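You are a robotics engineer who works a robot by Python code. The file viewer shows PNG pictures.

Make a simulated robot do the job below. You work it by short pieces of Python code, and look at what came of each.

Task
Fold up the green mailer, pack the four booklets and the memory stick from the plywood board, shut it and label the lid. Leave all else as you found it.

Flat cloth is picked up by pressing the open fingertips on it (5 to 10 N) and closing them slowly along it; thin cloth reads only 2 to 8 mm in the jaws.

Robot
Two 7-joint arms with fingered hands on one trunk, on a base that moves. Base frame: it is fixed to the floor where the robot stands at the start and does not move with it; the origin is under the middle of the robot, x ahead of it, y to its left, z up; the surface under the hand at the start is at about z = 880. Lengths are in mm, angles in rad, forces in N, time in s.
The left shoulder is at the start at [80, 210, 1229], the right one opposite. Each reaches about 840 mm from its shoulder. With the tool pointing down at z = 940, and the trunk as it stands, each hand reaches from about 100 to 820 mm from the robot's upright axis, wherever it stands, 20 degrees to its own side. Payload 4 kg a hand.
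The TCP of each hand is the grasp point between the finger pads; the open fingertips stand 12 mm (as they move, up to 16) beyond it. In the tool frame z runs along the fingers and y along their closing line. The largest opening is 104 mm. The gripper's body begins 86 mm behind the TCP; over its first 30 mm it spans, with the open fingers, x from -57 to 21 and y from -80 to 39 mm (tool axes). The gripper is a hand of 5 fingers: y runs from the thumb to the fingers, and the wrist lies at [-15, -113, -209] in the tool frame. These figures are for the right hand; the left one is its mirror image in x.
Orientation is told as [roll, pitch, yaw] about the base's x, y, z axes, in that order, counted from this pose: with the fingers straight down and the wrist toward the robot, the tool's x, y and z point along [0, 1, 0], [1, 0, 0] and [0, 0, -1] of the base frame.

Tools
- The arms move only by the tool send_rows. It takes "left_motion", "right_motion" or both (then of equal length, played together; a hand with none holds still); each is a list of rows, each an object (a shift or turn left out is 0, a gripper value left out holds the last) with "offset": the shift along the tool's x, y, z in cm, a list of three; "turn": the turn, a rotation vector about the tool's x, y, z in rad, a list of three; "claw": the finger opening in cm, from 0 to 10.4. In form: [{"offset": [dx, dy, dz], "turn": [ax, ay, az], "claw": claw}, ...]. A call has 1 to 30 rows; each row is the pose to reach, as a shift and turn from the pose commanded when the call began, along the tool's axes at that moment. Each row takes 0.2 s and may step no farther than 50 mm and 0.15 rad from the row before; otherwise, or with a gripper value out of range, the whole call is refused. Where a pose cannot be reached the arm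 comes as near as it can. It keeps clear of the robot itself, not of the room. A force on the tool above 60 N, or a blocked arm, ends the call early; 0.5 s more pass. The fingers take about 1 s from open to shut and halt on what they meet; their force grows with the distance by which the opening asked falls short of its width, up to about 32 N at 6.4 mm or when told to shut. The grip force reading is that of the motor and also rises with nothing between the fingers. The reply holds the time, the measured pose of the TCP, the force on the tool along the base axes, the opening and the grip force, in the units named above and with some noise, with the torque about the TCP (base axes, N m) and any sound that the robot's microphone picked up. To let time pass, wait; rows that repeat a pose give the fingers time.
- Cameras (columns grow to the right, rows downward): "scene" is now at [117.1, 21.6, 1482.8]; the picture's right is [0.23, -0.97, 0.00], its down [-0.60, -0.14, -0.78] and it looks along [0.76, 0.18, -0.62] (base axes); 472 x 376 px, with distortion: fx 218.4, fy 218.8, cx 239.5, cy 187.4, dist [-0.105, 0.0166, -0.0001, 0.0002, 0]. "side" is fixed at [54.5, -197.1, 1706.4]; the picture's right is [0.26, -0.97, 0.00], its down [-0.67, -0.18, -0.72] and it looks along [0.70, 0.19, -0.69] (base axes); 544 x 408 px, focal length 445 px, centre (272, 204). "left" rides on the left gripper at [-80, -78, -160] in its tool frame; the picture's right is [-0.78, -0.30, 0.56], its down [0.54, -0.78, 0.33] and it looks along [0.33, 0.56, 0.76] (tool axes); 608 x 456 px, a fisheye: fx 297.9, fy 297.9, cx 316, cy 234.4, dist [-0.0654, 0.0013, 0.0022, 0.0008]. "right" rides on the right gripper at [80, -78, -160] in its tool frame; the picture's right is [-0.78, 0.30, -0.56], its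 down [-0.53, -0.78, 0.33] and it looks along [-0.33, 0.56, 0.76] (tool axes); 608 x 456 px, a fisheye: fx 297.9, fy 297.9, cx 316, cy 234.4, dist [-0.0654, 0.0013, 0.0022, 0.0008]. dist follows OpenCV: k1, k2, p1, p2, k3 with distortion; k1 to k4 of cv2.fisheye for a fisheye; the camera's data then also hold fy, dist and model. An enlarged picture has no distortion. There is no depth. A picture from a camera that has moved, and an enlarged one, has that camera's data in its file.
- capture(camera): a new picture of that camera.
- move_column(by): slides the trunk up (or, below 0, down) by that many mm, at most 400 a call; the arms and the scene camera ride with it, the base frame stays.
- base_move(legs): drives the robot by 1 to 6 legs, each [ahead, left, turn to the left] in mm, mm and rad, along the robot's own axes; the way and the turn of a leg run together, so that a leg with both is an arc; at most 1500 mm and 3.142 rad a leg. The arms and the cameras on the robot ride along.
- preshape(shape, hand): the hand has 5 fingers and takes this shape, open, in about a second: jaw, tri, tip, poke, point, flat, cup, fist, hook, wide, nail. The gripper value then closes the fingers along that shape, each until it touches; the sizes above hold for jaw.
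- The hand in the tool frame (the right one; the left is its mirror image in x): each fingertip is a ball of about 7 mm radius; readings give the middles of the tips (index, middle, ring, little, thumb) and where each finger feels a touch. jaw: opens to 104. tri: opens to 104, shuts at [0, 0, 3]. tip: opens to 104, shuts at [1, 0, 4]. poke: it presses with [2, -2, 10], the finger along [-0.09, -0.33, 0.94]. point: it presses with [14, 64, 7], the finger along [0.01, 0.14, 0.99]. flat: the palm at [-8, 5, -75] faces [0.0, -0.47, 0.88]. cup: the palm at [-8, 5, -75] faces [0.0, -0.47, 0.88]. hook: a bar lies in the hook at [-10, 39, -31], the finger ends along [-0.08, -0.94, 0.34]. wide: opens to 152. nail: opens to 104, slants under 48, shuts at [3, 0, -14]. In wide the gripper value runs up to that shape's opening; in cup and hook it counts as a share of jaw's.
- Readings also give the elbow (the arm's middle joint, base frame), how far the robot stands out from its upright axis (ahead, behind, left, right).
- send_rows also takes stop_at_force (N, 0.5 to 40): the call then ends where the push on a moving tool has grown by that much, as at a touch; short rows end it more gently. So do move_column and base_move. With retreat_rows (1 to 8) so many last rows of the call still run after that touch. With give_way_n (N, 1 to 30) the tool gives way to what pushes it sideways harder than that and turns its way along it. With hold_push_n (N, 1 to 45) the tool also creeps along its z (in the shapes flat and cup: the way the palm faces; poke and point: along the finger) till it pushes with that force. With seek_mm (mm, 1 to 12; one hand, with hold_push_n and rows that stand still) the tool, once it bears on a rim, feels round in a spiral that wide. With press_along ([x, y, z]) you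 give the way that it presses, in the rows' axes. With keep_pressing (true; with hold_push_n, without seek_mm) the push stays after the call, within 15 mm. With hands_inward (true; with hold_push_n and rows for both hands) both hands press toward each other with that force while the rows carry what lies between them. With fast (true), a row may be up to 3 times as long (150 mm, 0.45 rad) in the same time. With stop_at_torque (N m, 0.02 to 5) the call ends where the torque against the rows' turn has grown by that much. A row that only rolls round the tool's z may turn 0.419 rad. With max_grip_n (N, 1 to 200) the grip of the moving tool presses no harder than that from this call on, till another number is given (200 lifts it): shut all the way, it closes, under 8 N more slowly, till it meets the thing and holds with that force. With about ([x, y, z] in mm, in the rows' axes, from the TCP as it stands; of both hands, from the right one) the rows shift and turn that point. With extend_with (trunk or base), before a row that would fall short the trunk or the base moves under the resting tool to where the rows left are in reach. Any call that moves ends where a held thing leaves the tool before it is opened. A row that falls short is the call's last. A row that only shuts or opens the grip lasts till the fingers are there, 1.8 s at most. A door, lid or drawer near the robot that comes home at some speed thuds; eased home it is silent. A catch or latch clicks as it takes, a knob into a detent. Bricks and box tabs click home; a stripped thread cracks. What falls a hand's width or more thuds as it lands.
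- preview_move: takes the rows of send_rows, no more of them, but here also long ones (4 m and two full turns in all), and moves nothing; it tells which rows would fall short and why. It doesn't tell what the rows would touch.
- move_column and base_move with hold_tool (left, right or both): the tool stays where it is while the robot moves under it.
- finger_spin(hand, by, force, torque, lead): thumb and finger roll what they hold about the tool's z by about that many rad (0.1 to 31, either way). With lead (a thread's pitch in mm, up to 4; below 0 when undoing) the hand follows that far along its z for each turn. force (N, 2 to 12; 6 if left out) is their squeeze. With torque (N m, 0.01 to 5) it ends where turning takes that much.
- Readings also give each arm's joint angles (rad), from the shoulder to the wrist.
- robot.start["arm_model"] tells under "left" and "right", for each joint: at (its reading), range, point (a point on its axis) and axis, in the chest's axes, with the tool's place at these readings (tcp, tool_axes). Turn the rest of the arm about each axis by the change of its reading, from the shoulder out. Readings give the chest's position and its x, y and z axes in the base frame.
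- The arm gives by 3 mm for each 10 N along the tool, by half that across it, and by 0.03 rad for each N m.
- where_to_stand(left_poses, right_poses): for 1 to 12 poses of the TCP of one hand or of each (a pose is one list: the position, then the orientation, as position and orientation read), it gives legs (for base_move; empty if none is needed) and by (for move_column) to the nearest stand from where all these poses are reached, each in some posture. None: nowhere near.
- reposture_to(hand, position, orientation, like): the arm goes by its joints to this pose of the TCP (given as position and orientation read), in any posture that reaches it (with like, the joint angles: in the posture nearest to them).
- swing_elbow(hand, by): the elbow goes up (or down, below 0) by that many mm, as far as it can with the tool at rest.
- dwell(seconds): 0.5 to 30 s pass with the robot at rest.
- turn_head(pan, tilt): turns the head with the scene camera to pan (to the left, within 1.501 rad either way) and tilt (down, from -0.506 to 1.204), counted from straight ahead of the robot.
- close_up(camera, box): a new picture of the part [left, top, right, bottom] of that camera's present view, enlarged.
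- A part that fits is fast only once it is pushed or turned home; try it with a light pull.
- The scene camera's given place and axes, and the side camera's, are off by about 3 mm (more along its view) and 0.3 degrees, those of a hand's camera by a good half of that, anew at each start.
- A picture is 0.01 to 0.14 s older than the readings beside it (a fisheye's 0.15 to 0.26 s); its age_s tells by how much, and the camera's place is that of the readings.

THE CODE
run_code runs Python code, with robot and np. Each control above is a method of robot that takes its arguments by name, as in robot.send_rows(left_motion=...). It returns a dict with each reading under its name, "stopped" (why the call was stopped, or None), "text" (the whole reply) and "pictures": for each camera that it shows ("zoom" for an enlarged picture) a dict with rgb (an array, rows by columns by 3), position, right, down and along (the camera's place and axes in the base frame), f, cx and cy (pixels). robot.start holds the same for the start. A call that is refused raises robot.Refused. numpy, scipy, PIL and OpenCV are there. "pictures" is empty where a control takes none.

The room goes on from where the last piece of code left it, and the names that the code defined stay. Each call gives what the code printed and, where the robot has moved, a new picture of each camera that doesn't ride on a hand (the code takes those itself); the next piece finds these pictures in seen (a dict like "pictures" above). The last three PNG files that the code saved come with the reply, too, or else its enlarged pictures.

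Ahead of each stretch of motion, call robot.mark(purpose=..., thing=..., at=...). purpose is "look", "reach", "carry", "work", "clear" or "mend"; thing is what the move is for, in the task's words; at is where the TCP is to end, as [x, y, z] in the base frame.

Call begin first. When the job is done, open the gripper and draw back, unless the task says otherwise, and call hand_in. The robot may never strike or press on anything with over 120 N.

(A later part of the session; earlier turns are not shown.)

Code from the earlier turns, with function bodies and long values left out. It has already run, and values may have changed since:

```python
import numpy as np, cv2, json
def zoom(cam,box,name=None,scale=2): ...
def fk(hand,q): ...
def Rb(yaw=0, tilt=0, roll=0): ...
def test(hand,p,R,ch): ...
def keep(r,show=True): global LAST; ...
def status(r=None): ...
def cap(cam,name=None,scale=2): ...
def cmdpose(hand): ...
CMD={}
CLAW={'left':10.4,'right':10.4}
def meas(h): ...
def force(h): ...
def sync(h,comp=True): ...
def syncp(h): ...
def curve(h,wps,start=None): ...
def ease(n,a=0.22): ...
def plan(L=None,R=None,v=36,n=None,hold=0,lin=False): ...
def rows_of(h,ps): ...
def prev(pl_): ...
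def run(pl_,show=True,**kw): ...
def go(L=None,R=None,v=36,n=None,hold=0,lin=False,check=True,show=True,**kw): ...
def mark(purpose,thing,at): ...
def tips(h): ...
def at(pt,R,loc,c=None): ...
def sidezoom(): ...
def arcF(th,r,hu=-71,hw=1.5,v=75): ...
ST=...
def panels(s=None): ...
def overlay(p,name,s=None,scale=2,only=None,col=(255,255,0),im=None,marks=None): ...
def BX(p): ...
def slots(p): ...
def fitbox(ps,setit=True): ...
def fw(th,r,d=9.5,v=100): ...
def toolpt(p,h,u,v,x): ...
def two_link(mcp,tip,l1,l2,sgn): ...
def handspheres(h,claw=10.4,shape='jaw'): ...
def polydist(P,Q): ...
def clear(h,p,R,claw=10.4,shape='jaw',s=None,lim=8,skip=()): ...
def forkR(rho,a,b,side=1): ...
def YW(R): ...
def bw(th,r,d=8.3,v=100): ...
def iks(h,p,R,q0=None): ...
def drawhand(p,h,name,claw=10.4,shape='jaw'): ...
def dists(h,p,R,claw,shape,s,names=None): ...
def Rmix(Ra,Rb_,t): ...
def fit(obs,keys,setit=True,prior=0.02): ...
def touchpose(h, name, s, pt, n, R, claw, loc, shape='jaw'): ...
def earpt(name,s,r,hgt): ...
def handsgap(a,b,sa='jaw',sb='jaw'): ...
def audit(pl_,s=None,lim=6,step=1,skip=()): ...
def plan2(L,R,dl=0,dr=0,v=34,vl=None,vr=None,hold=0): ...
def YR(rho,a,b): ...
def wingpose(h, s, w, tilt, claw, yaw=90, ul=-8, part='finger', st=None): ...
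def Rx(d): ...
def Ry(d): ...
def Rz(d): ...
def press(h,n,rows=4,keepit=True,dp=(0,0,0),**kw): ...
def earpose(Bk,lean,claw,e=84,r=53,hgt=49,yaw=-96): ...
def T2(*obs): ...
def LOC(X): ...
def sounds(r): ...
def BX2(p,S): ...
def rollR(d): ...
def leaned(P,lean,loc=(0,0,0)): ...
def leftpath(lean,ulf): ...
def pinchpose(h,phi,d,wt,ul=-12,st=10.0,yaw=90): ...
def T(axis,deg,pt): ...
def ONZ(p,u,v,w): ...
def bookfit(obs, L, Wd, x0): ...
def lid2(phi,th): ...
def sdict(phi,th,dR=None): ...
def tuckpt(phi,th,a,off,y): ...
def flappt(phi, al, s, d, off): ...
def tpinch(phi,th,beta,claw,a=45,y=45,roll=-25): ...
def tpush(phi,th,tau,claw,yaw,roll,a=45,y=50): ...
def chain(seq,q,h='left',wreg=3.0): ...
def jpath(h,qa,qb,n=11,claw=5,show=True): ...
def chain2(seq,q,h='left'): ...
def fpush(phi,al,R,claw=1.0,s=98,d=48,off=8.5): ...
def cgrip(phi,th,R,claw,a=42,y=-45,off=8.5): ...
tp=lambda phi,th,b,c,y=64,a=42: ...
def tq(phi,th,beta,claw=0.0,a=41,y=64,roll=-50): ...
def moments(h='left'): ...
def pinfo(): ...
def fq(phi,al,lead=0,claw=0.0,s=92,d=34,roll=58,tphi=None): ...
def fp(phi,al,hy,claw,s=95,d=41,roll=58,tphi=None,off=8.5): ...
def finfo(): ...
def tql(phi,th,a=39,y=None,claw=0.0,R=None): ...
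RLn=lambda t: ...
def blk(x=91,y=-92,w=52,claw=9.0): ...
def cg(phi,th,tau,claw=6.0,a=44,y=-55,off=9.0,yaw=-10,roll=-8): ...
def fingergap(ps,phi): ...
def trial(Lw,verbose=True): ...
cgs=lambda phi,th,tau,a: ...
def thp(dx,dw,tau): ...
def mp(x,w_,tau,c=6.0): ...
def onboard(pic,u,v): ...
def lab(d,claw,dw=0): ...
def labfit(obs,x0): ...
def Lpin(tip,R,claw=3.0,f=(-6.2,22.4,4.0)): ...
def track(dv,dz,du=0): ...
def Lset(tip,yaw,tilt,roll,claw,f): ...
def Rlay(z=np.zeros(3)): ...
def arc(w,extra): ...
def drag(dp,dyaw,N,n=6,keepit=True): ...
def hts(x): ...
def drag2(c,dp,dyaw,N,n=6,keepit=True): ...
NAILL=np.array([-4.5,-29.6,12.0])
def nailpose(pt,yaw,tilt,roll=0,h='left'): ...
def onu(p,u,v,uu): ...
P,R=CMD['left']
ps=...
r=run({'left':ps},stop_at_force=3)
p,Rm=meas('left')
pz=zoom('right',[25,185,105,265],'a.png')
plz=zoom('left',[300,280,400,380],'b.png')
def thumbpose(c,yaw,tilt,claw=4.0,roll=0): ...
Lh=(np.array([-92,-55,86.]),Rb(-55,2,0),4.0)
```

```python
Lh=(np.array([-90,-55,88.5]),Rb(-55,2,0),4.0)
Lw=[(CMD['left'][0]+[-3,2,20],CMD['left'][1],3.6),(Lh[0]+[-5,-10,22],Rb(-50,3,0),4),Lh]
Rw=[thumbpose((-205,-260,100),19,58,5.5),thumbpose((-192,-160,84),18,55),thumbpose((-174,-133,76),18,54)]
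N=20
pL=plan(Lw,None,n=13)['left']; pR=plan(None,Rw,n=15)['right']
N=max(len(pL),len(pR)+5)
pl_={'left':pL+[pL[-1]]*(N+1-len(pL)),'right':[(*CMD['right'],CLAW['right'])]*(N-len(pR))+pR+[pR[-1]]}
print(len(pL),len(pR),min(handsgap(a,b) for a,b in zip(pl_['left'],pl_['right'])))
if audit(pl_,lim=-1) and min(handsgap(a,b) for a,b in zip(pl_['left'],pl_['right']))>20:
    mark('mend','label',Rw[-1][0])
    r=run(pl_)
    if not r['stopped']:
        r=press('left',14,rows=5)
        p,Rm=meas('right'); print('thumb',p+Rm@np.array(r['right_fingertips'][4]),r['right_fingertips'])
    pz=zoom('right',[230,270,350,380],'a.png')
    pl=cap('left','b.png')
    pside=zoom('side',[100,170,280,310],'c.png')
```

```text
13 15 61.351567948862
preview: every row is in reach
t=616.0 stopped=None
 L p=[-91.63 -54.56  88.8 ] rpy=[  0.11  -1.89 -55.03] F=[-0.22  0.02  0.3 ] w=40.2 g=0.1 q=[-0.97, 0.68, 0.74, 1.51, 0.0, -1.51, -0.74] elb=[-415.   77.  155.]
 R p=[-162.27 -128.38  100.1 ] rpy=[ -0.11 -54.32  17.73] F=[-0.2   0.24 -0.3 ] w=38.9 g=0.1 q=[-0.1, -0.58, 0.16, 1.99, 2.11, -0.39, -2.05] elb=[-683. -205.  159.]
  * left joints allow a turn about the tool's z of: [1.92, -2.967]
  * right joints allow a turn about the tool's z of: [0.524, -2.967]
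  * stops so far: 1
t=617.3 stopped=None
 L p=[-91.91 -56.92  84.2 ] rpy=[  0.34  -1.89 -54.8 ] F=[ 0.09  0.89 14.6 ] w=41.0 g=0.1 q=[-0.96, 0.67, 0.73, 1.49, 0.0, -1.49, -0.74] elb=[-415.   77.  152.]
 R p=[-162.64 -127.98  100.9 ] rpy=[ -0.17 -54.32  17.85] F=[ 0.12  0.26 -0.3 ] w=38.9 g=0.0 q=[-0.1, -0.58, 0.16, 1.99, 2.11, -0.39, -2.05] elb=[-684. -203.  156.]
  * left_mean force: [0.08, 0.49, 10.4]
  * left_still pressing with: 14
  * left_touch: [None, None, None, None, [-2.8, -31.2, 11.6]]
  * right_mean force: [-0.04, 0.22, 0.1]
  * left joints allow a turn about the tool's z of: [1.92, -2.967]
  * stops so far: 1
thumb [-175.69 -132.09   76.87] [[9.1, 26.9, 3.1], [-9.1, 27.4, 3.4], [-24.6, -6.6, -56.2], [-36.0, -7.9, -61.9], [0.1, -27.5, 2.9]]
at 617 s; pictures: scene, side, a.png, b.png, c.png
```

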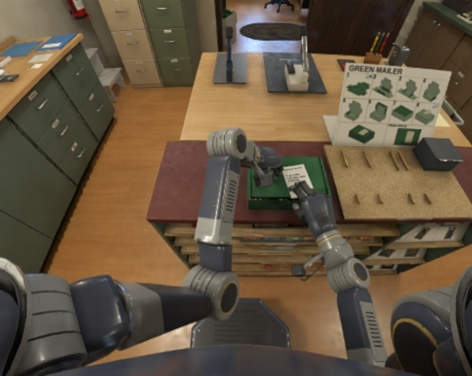

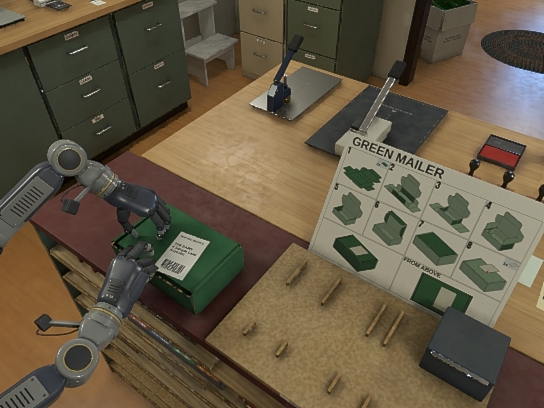

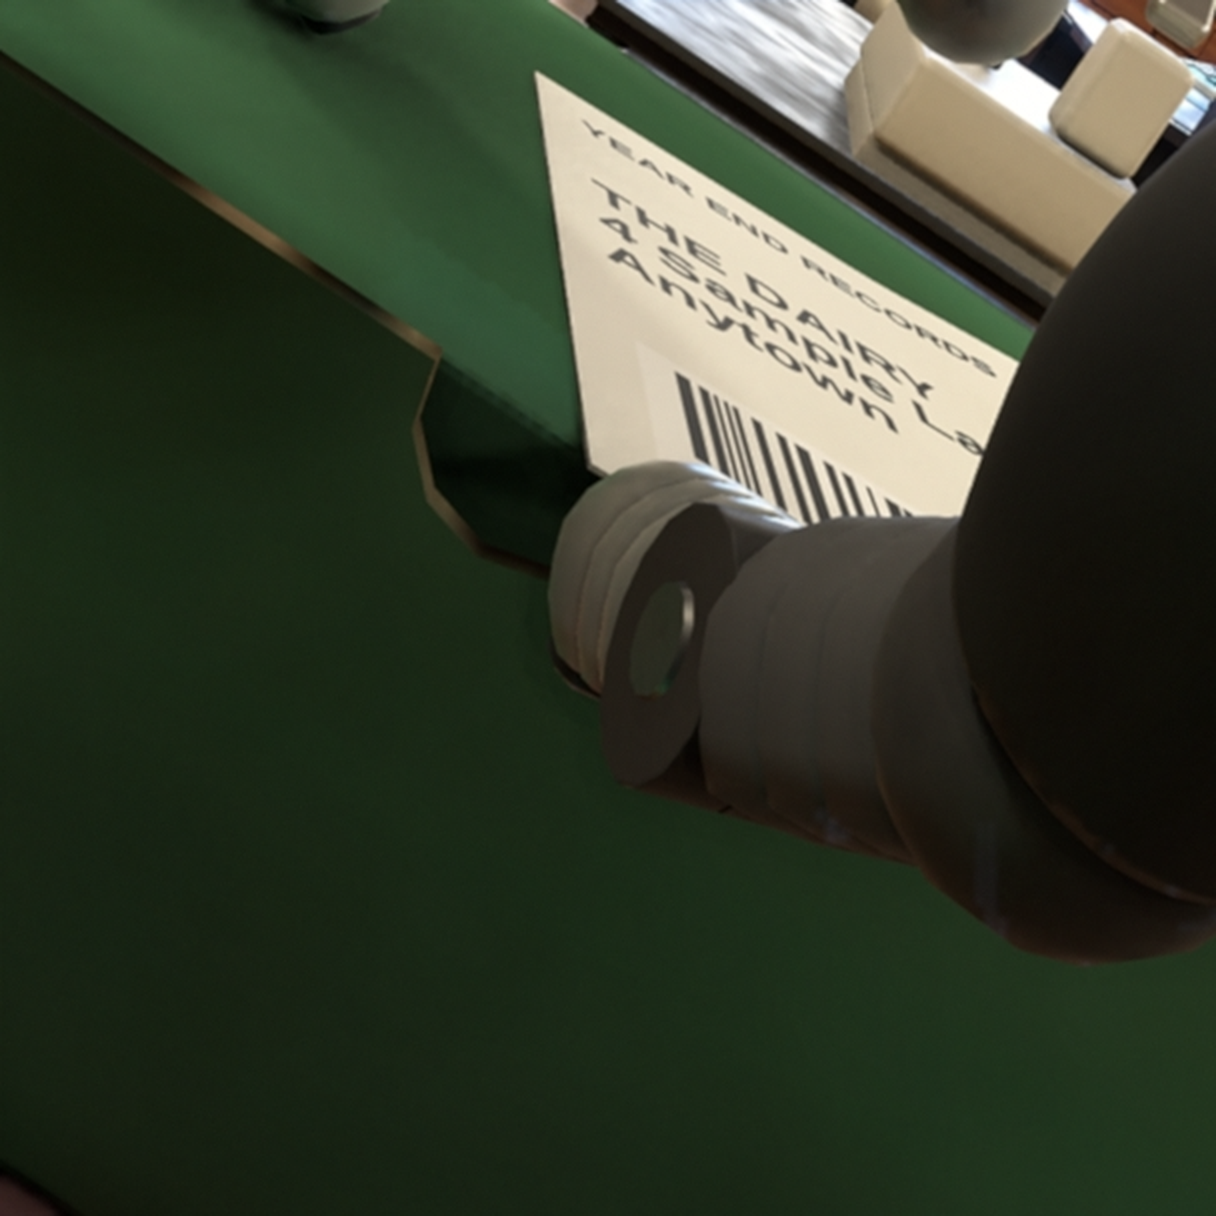

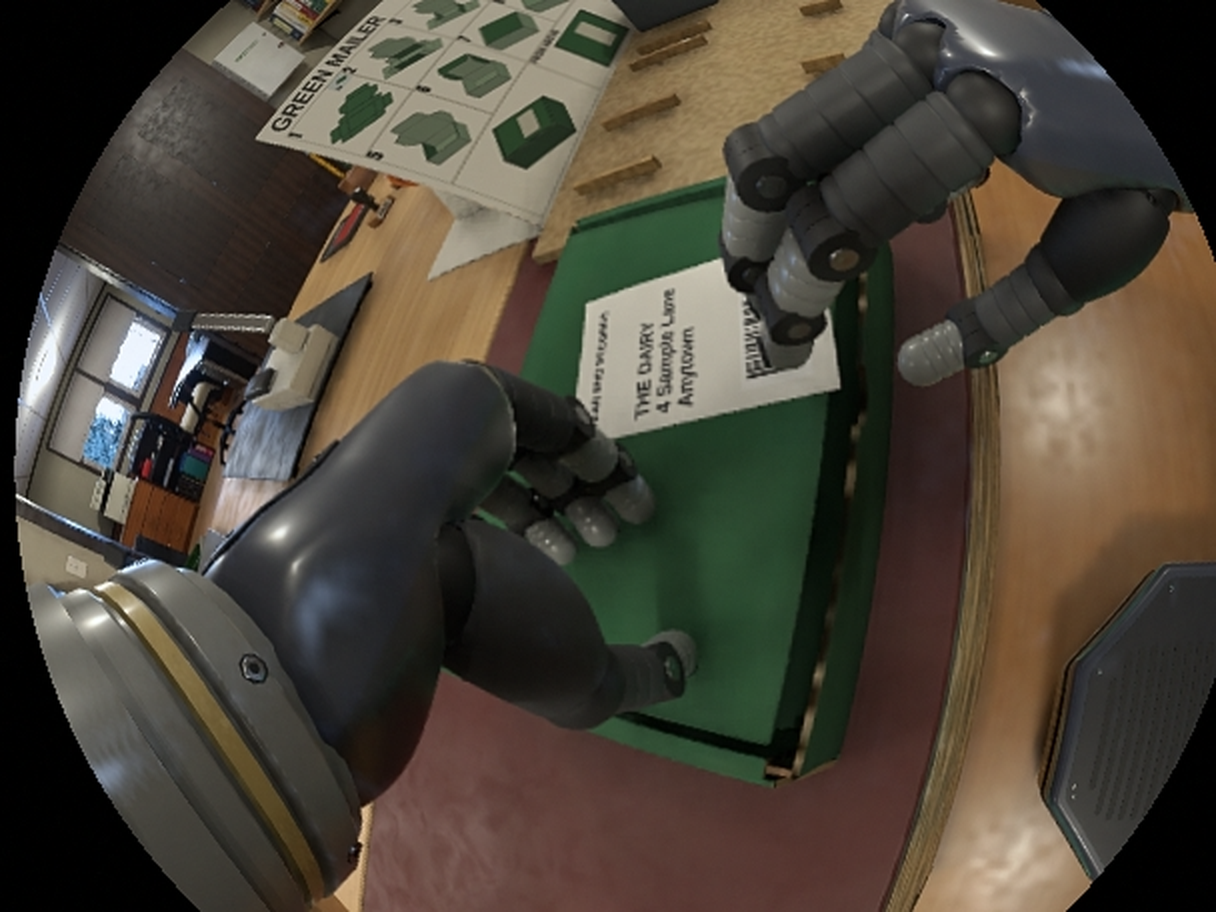

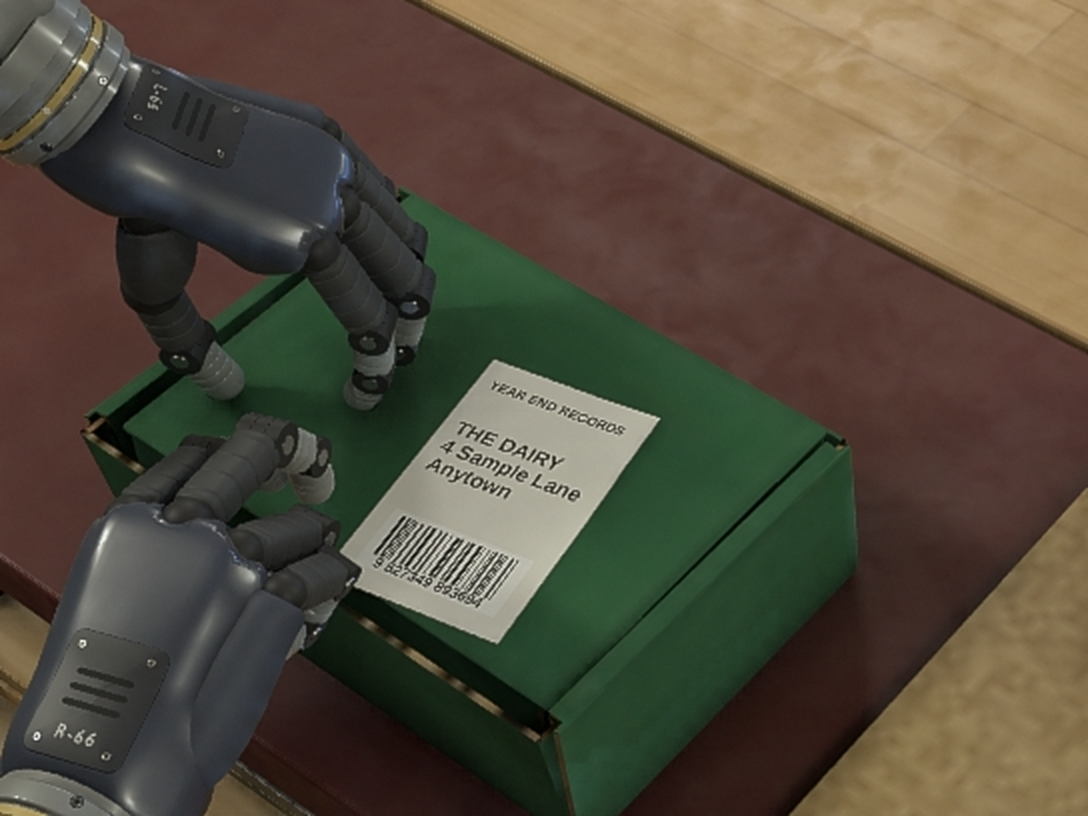

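```python
plz=zoom('left',[390,145,500,235],'a.png')
pz=zoom('right',[230,270,350,380],'b.png')
print('corner',T2((pz,589,467),(pl,840,390)),ONZ(pl,840,390,71.2))
for uu in (-156,-157.5):
    print(uu,[onu(pz,a,b,uu).round(1) for a,b in ((437,360),(416,430),(428,500),(476,555),(545,578))])
print('wall top',ONZ(pz,437,360,74),ONZ(pz,0,62,74))
```

```text
corner (array([-146.53, -127.56,   69.67]), [0.1, 0.1]) [-147.05 -126.78   71.2 ]
-156 [array([-156. , -112.6,   72.7]), array([-156. , -114.3,   67.5]), array([-156. , -118. ,   63.7]), array([-156. , -123.3,   62.3]), array([-156. , -128.5,   63.7])]
-157.5 [array([-157.5, -112.6,   73.1]), array([-157.5, -114.2,   68. ]), array([-157.5, -117.9,   64.2]), array([-157.5, -123.2,   62.8]), array([-157.5, -128.4,   64.2])]
wall top [-160.43 -112.48   74.  ] [-159.56  -73.87   74.  ]
at 617 s; pictures: a.png, b.png
```

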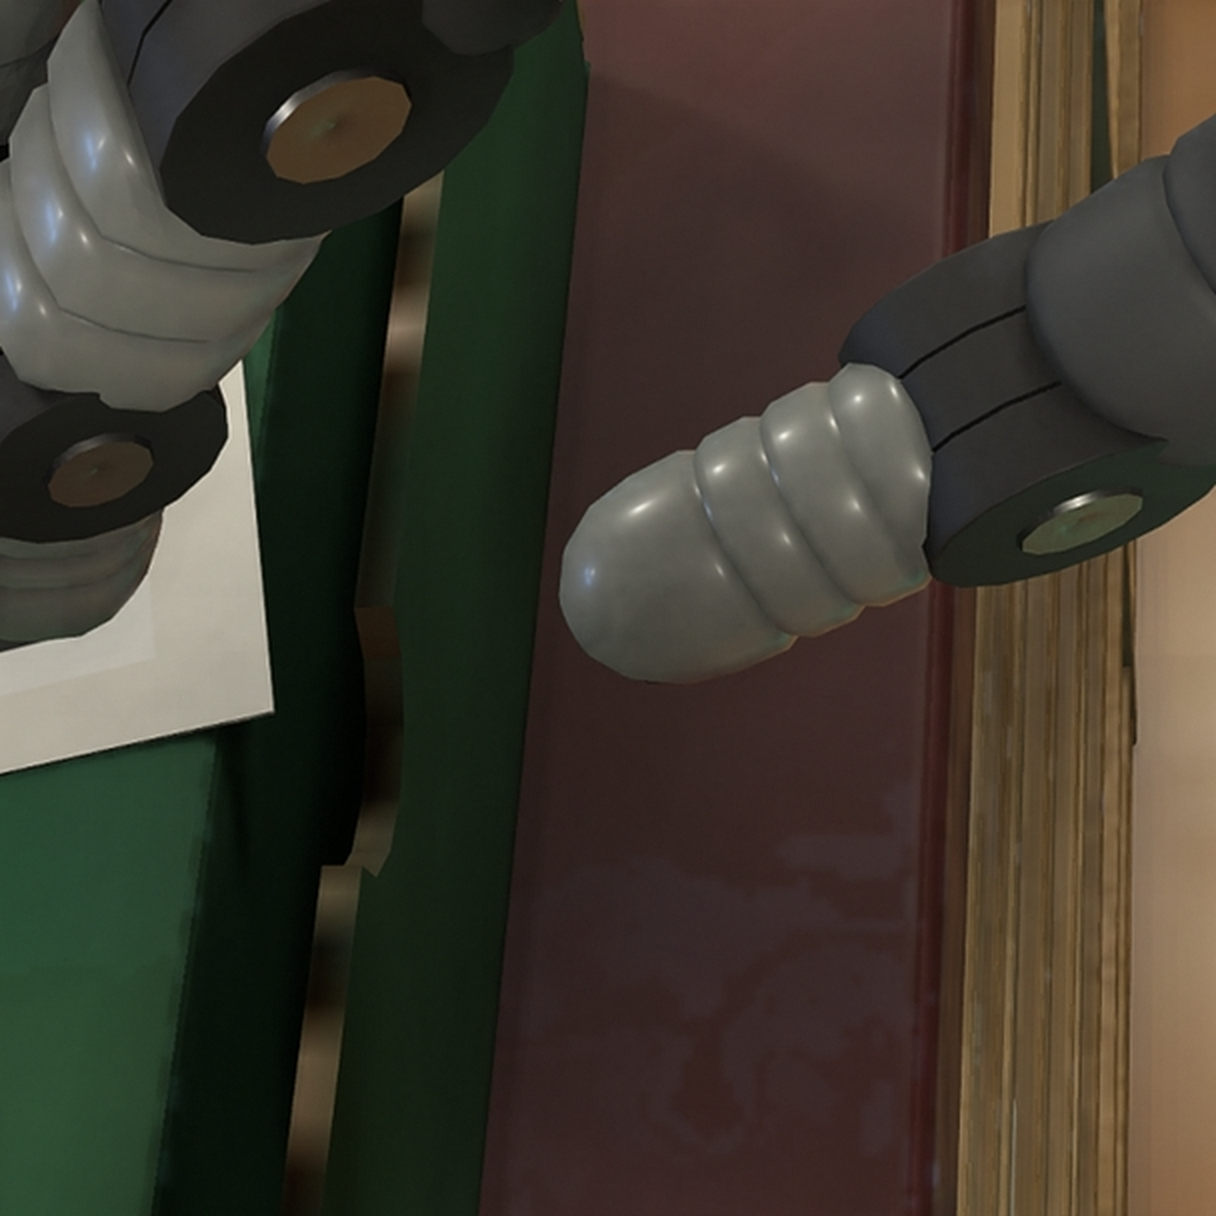

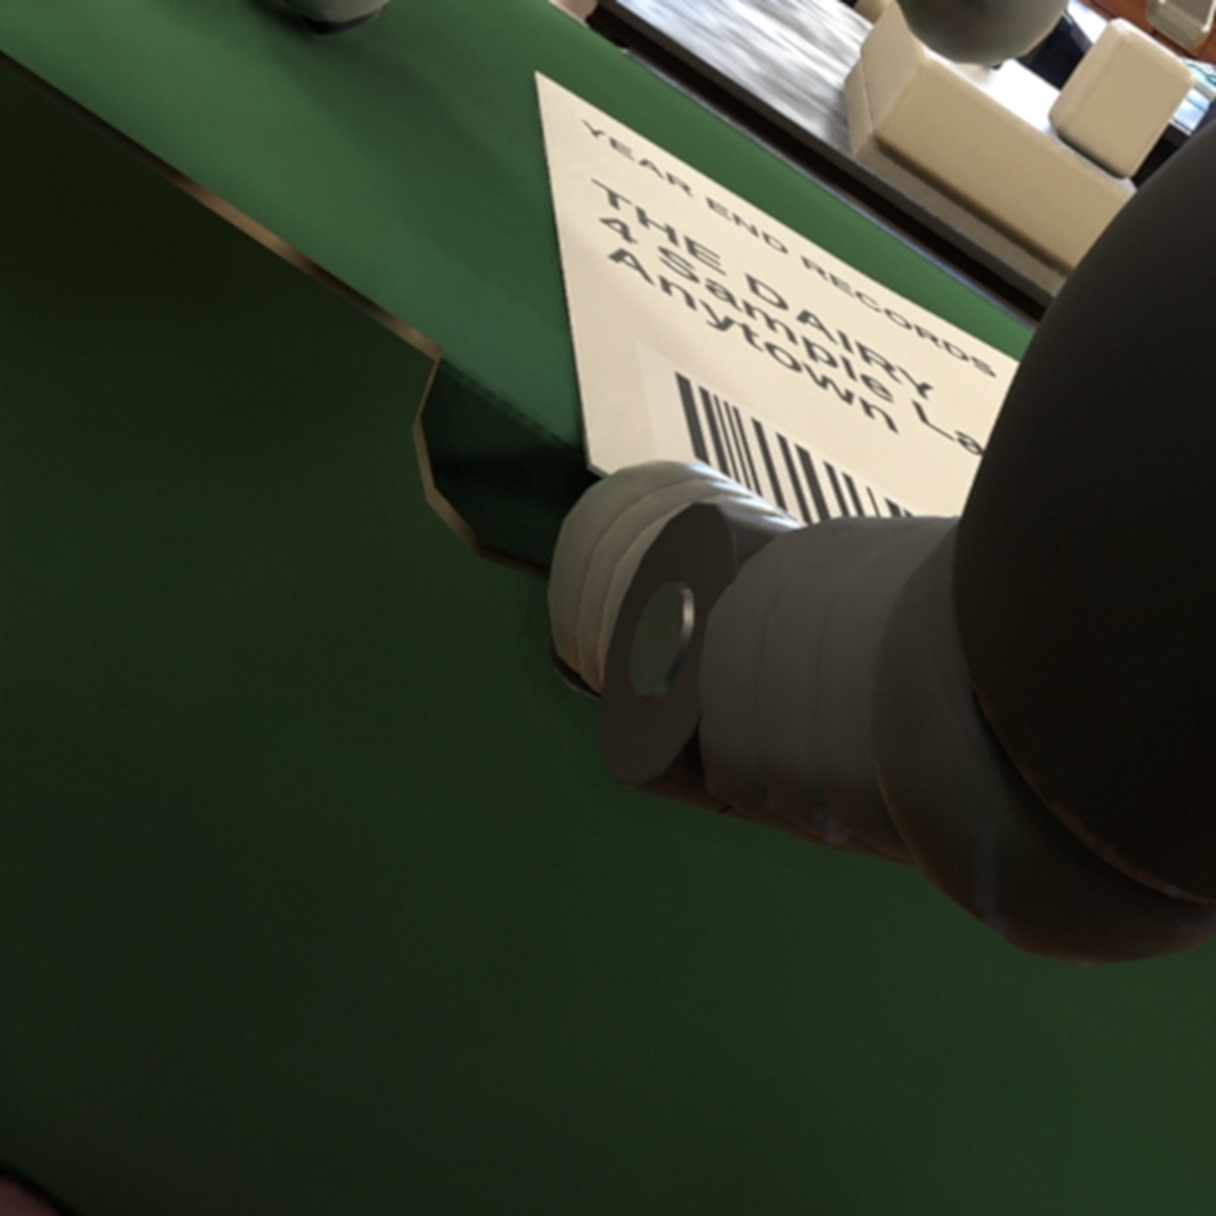

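```python
P,R=CMD['right']; p,Rm=meas('right'); TH=np.array([0.1,-27.4,2.9]); th=p+Rm@TH
def tr(c): return (P+np.array(c,float)-th,R,4.0)
ps=[tr(c) for c in ((-170,-129.5,76),(-165,-127,75.3),(-160,-125.5,75),(-156.5,-124.8,74.5),(-156,-124.8,73.3),(-156,-124.8,72.1),(-156,-124.8,71),(-156,-124.8,70.2),(-156,-124.8,70.2))]
mark('mend','label',ps[-1][0])
r=run({'right':ps},stop_at_force=1.5)
p,Rm=meas('right'); print('thumb',p+Rm@np.array(r['right_fingertips'][4]),[p+Rm@np.array(t) for t in r.get('right_touch',[]) if t is not None])
plz=zoom('left',[390,145,500,235],'a.png')
pz=zoom('right',[230,270,350,380],'b.png')
```

```text
t=619.6 stopped=stopped in row 8 (right hand): the force on the tool changed by as much as was asked; the commanded pose now lies on the row's line, as far along as the tool got
 L p=[-91.68 -56.94  84.5 ] rpy=[  0.34  -2.01 -54.8 ] F=[-0.26  0.12 15.3 ] w=40.5 g=0.1 q=[-0.96, 0.68, 0.73, 1.49, 0.0, -1.49, -0.74] elb=[-415.   77.  152.]
 R p=[-143.97 -121.36   95.4 ] rpy=[  0.17 -53.92  17.68] F=[-0.03  1.49  0.2 ] w=39.4 g=0.1 q=[-0.15, -0.51, 0.16, 1.95, 2.06, -0.33, -2.0] elb=[-665. -216.  145.]
  * left_still pressing with: 14
  * left_touch: [None, None, None, None, [-3.9, -31.5, 11.6]]
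  * right_touch: [None, None, None, None, [-4.1, -31.5, 7.0]]
  * right joints allow a turn about the tool's z of: [0.524, -2.793]
  * stops so far: 1
  * stopped in row 8 (right hand): the force on the tool changed by as much as was asked; the commanded pose now lies on the row's line, as far along as the tool got
thumb [-157.57 -124.     71.27] [array([-155.01, -129.15,   65.81])]
at 620 s; pictures: scene, side, a.png, b.png
```

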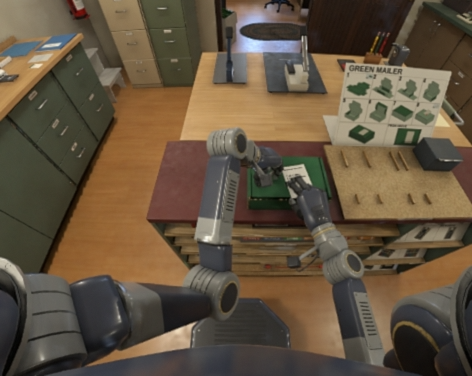

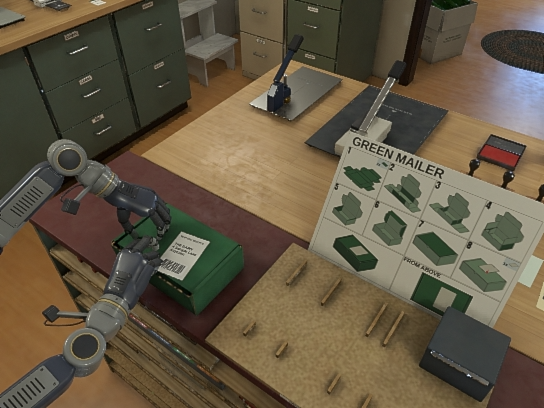

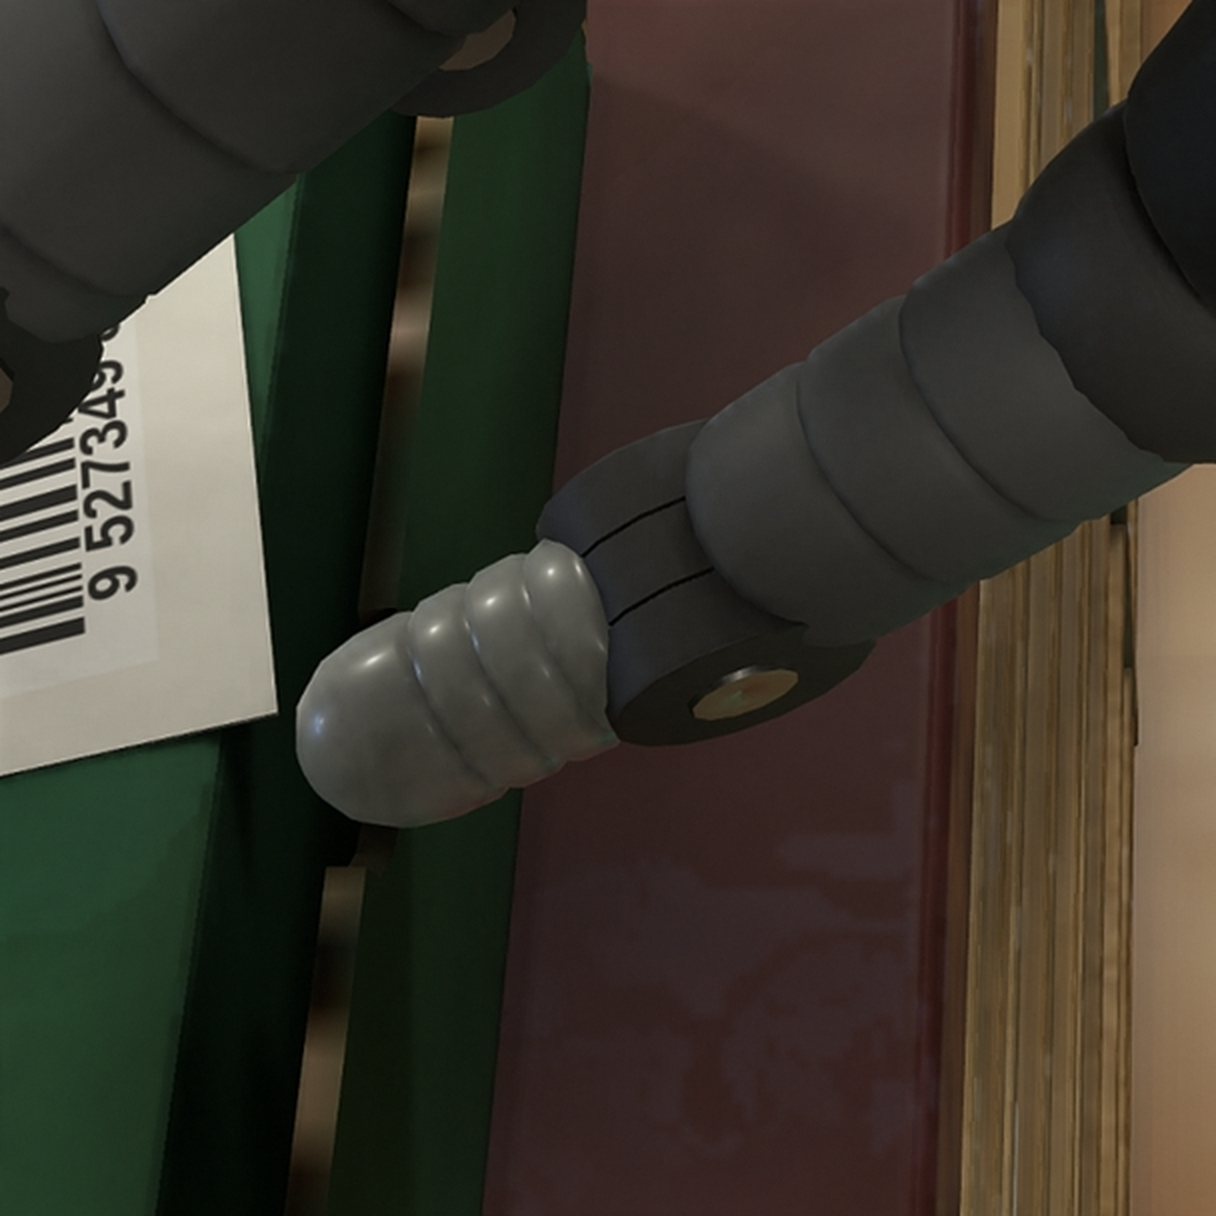

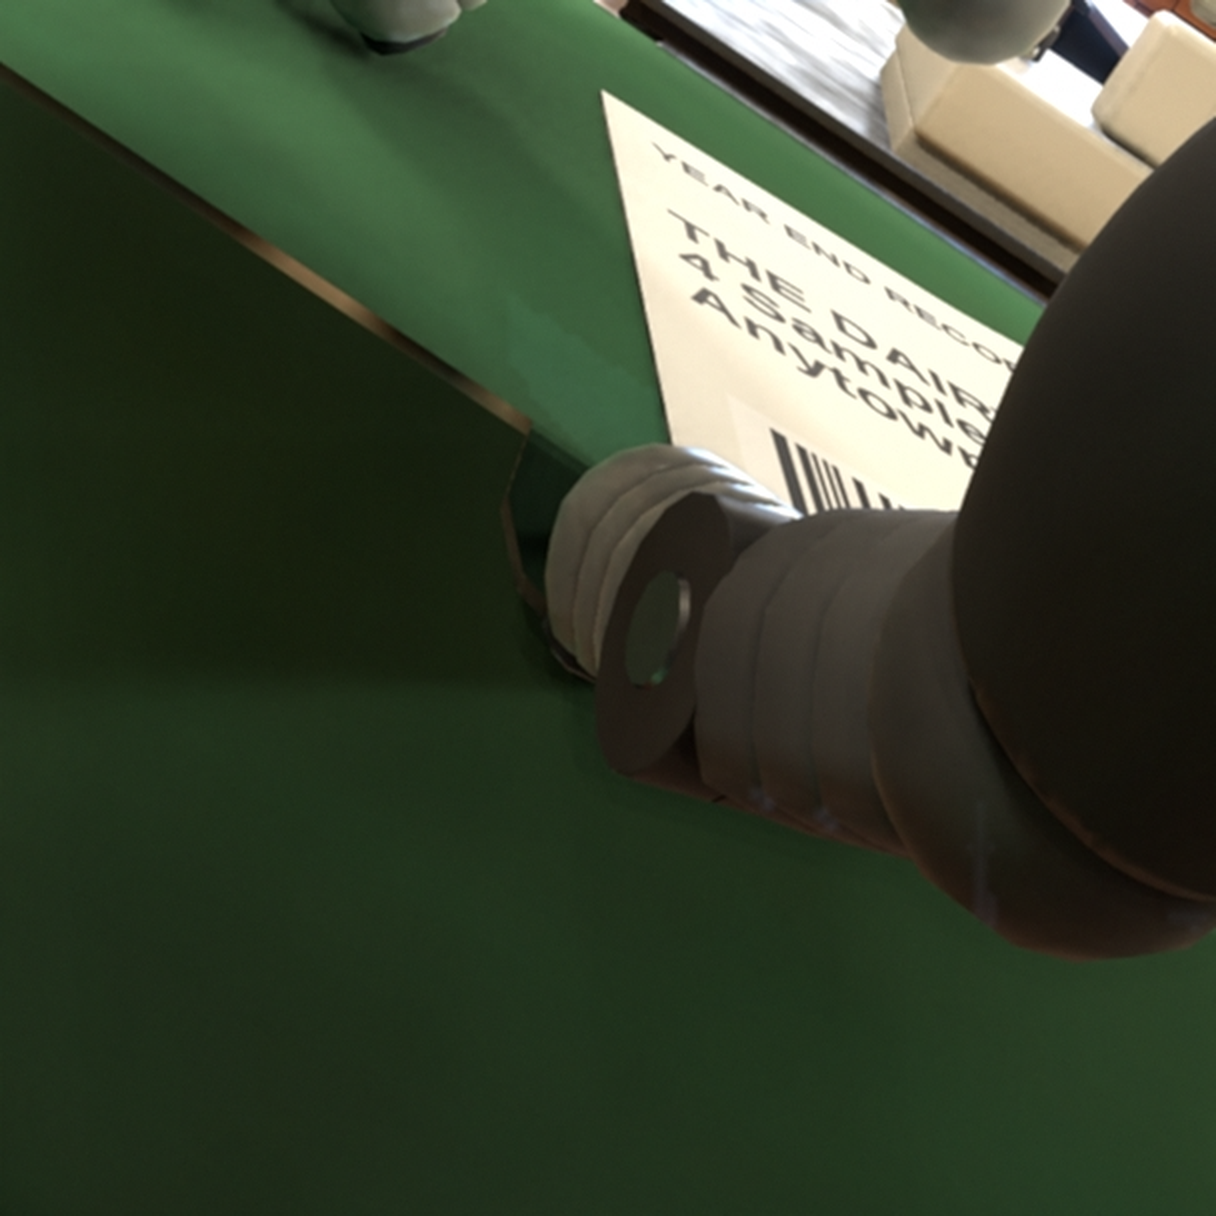

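```python
P,R=CMD['right']
ps=[(P+np.array([8.5,0.6,0.2])*s,R,4.0) for s in (0.15,0.3,0.42,0.54,0.66,0.78,0.9,1,1,1)]
mark('mend','label',ps[-1][0])
r=run({'right':ps},stop_at_force=6)
p,Rm=meas('right'); print('thumb',p+Rm@np.array(r['right_fingertips'][4]),[p+Rm@np.array(t) for t in r.get('right_touch',[]) if t is not None])
print([l for l in r['text'].split('\n') if 'sound' in l])
plz=zoom('left',[390,145,500,235],'a.png')
pz=zoom('right',[230,270,350,380],'b.png')
```

```text
t=622.1 stopped=None
 L p=[-91.76 -56.75  84.2 ] rpy=[  0.34  -2.01 -54.92] F=[ 1.39 -0.   12.8 ] w=41.4 g=0.1 q=[-0.96, 0.67, 0.73, 1.49, 0.0, -1.49, -0.74] elb=[-415.   77.  152.]
 R p=[-136.2  -119.55   97.6 ] rpy=[  0.34 -53.69  17.45] F=[-2.52  1.82  1.4 ] w=41.3 g=0.0 q=[-0.18, -0.48, 0.17, 1.94, 2.03, -0.31, -1.96] elb=[-657. -216.  138.]
  * left_mean force: [1.12, -0.11, 12.99]
  * left_still pressing with: 14
  * left_touch: [None, None, None, None, [-3.4, -31.5, 11.5]]
  * right_mean force: [-3.09, 3.09, 2.72]
  * right_touch: [None, None, None, None, [-4.3, -30.7, 6.0]]
  * right joints allow a turn about the tool's z of: [0.524, -2.618]
  * stops so far: 1
thumb [-149.3  -123.54   73.91] [array([-147.64, -127.61,   69.29])]
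[]
at 622 s; pictures: scene, side, a.png, b.png
```

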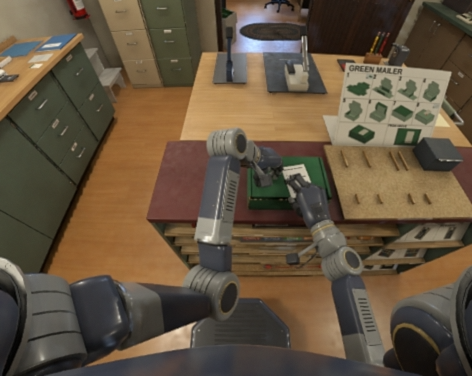

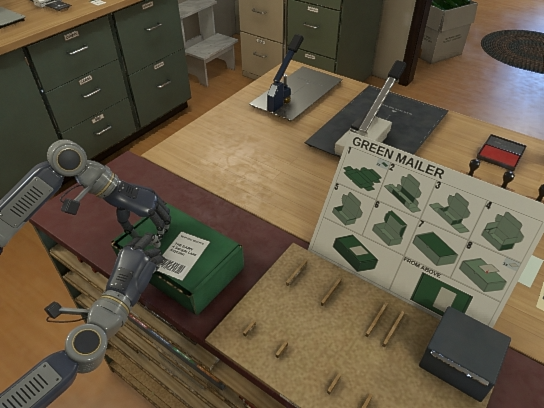

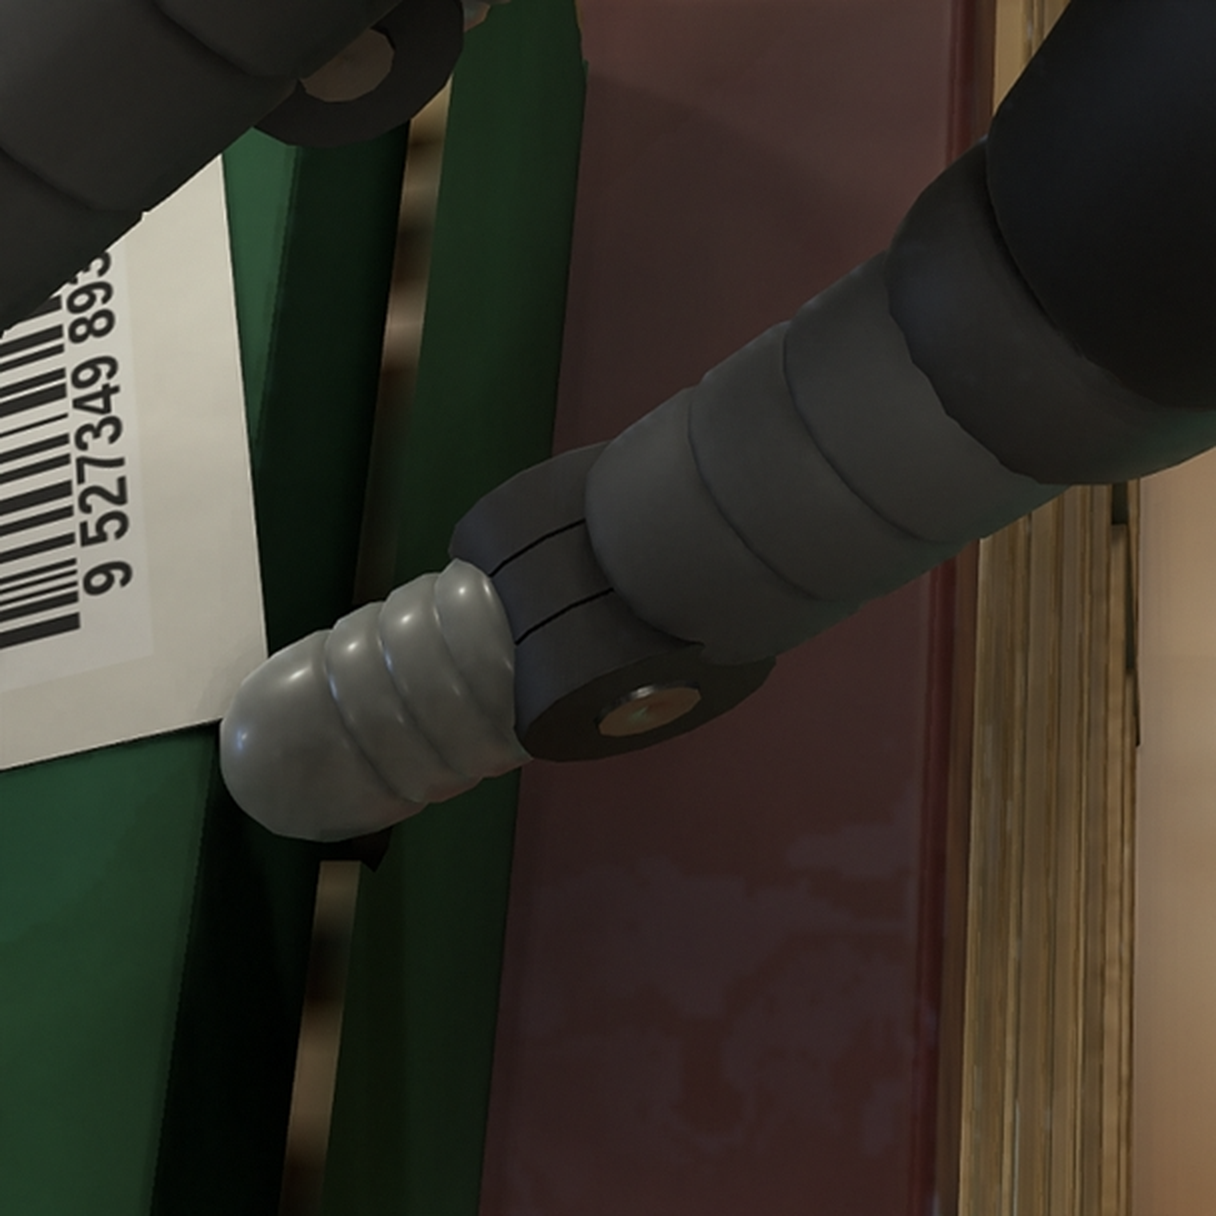

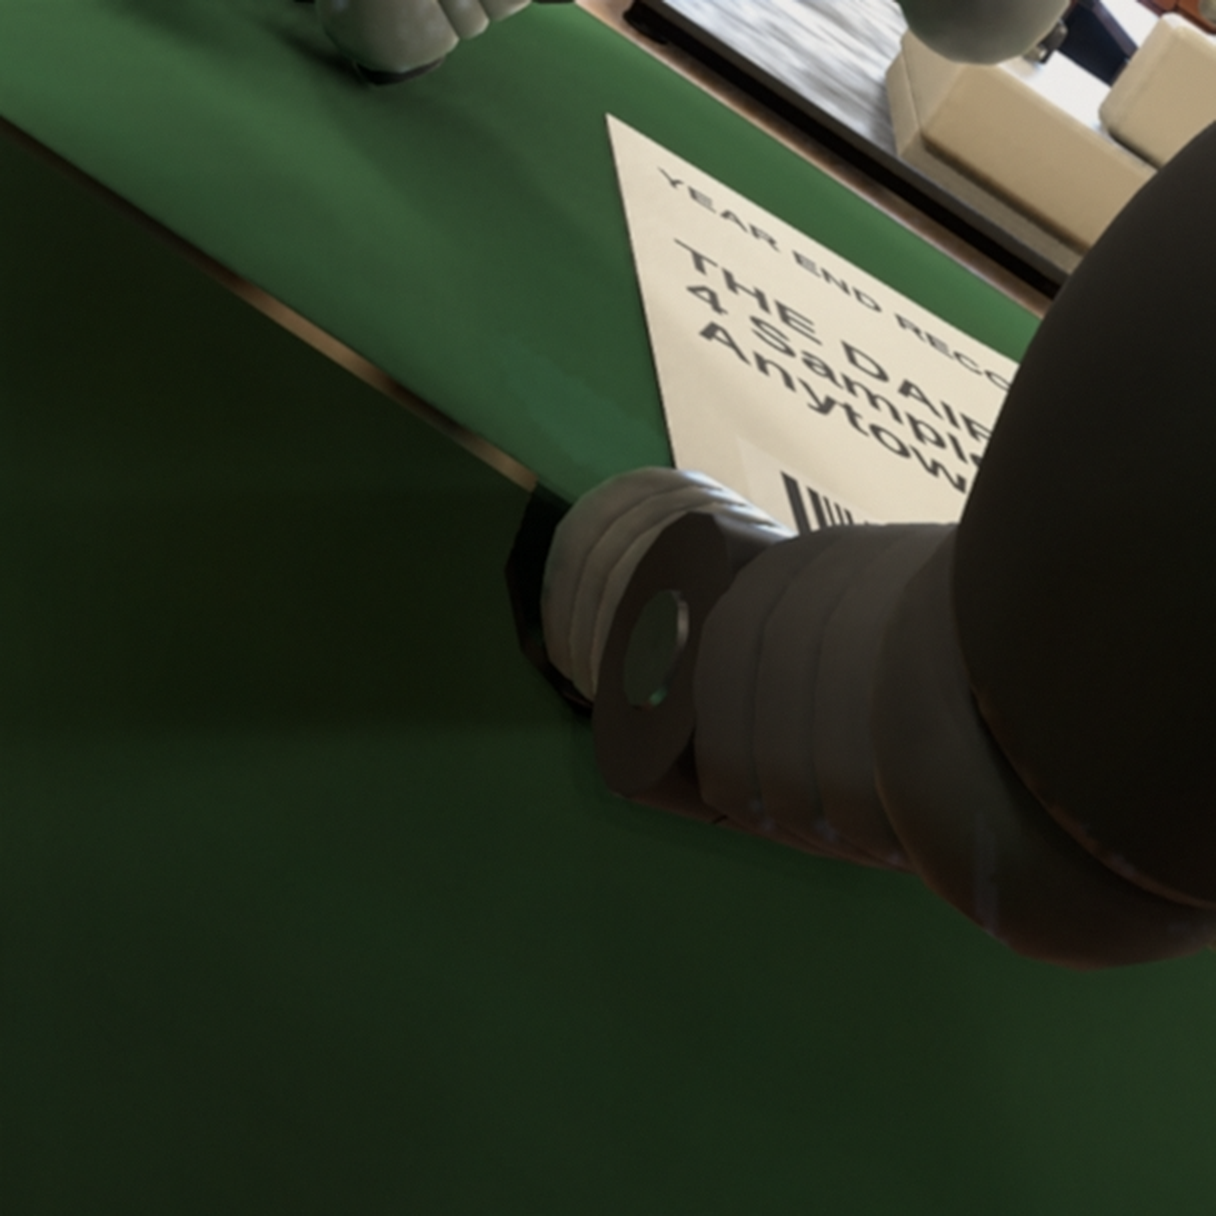

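```python
syncp('left'); PL,RL=CMD['left']; P,R=CMD['right']; p,Rm=meas('right'); th=p+Rm@TH; print(P,p,th)
RB=Rb(-32,-9,0); IDX=np.array([-6,57,3.])
PB=np.array([22.5,-121,70.5])-RB@IDX+[1.2,1.2,-0.6]
print(PB,[(PB+RB@np.array(t)).round(1) for t in ((-6,57,3),(11,57,4),(28,58,0),(43,56,-19),(0,-58,2))])
Lw=[(PL+[2,0,26],RL,6.0),(PB+[-6,6,30],RB,10),(PB+[4,0,16],RB,10),(PB+[3,0,0],RB,10)]
pL=plan(Lw,None,n=13,hold=1)['left']
Rt=(P+[-8,4.5,0.5],R,4.0)
pR=[(P+(Rt[0]-P)*min(1,(i+1)/3)*np.array([1,min(1,(i+1)/4),1]),R,4.0) for i in range(len(pL))]
pl_={'left':pL,'right':pR}
print(len(pL),handsgap(pL[-1],pR[-1]))
for i,a in enumerate(pL): print(i,a[0].round(),round(a[2],1),clear('left',*a,lim=4))
prev(pl_)
```

```text
[-132.39 -120.72   94.33] [-136.2  -119.55   97.6 ] [-149.49 -123.6    73.8 ]
[-20.47 -85.13  81.78] [array([  23.7, -119.8,   69.9]), array([  32.6, -105.3,   68.9]), array([ 43. , -91.7,  72.7]), array([ 51.7, -79.5,  91.8]), array([-69.3, -54.6,  88.9])]
14 58.473283165727864
0 [-91. -55.  83.] 4.5 t2:lid=-3 tT:lid=-3 mT:lid=-2 m3:lid=-2 iT:lid=-1 i3:lid=-1 rT:lid=1 r3:lid=2
1 [-90. -55.  96.] 5.5 
2 [-88. -55. 103.] 6.4 
3 [-83. -56. 105.] 7.2 
4 [-76. -58. 108.] 7.9 
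5 [-67. -62. 109.] 8.6 
6 [-57. -66. 110.] 9.2 
7 [-46. -70. 111.] 9.6 
8 [-36. -75. 112.] 9.9 
9 [-26. -79. 112.] 10.0 
10 [-17. -85.  99.] 10.0 
11 [-17. -85.  88.] 10.0 
12 [-17. -85.  82.] 10.0 
13 [-17. -85.  82.] 10.0 
preview: every row is in reach
at 622 s; pictures: scene, side
```

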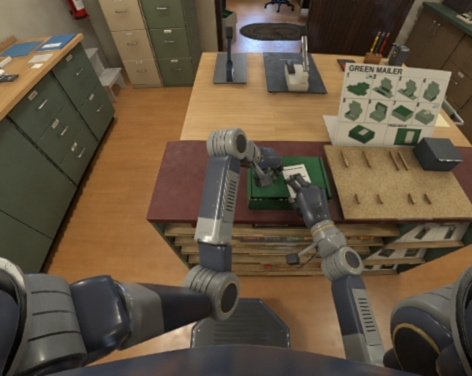

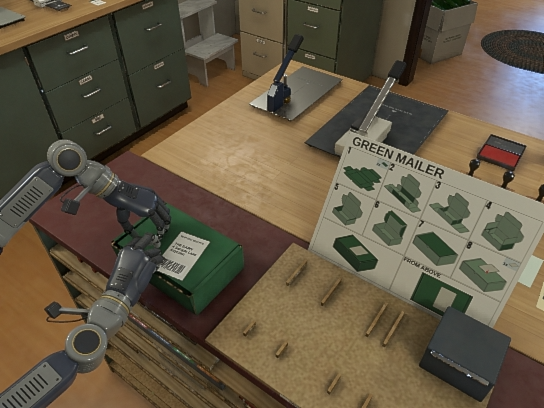

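```python
pL=[(PL,RL,4.0)]*2+[(a,b,10.0 if i>0 else 4.0) for i,(a,b,c) in enumerate(pL[:-1])]+[(PB+[1,0,0],RB,10),(PB+[-1,0,0],RB,10),(PB+[-1,0,0],RB,10)]
Rt=(P+[-9,4.0,0.8],R,4.0)
pR=[(P+(Rt[0]-P)*min(1,(i+1)/2)*np.array([1,min(1,(i+1)/4),1]),R,4.0) for i in range(len(pL))]
mark('mend','label',PB)
r=run({'left':pL,'right':pR})
for h in ('left','right'):
    p,Rm=meas(h); print(h,[(p+Rm@np.array(t)).round(1) for t in r[h+'_fingertips']])
pl=cap('left','a.png')
pz=zoom('right',[200,220,380,380],'b.png')
pside=zoom('side',[100,170,280,310],'c.png')
```

```text
t=626.0 stopped=None
 L p=[-21.21 -86.23  81.8 ] rpy=[  0.06   9.11 -32.  ] F=[ 0.75  0.29 -1.2 ] w=97.9 g=0.0 q=[-0.86, 0.97, 0.65, 1.02, -0.42, -1.36, -0.26] elb=[-359.   43.  212.]
 R p=[-143.42 -118.04   96.  ] rpy=[  0.06 -53.92  17.79] F=[ 1.01 -2.08  3.8 ] w=39.1 g=0.1 q=[-0.14, -0.51, 0.13, 1.96, 2.05, -0.32, -2.0] elb=[-665. -211.  147.]
  * left_touch: [[-8.5, 49.1, 1.2], None, None, None, None]
  * right_touch: [None, None, None, None, [3.3, -30.9, 11.9]]
  * left joints allow a turn about the tool's z of: [1.047, -1.396]
  * right joints allow a turn about the tool's z of: [0.524, -2.793]
  * stops so far: 1
left [array([  22.4, -120.1,   68.8]), array([  31.1, -106. ,   68.7]), array([ 41.5, -92.8,  73.3]), array([ 50.4, -80. ,  90.8]), array([-70.4, -56.2,  88.9])]
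right [array([-128.7, -103.8,  115.9]), array([-122.7, -120.9,  116.1]), array([-182.8, -156.6,  123.8]), array([-184.4, -169.1,  126.1]), array([-156.4, -122.1,   72.3])]
at 626 s; pictures: scene, side, a.png, b.png, c.png
```

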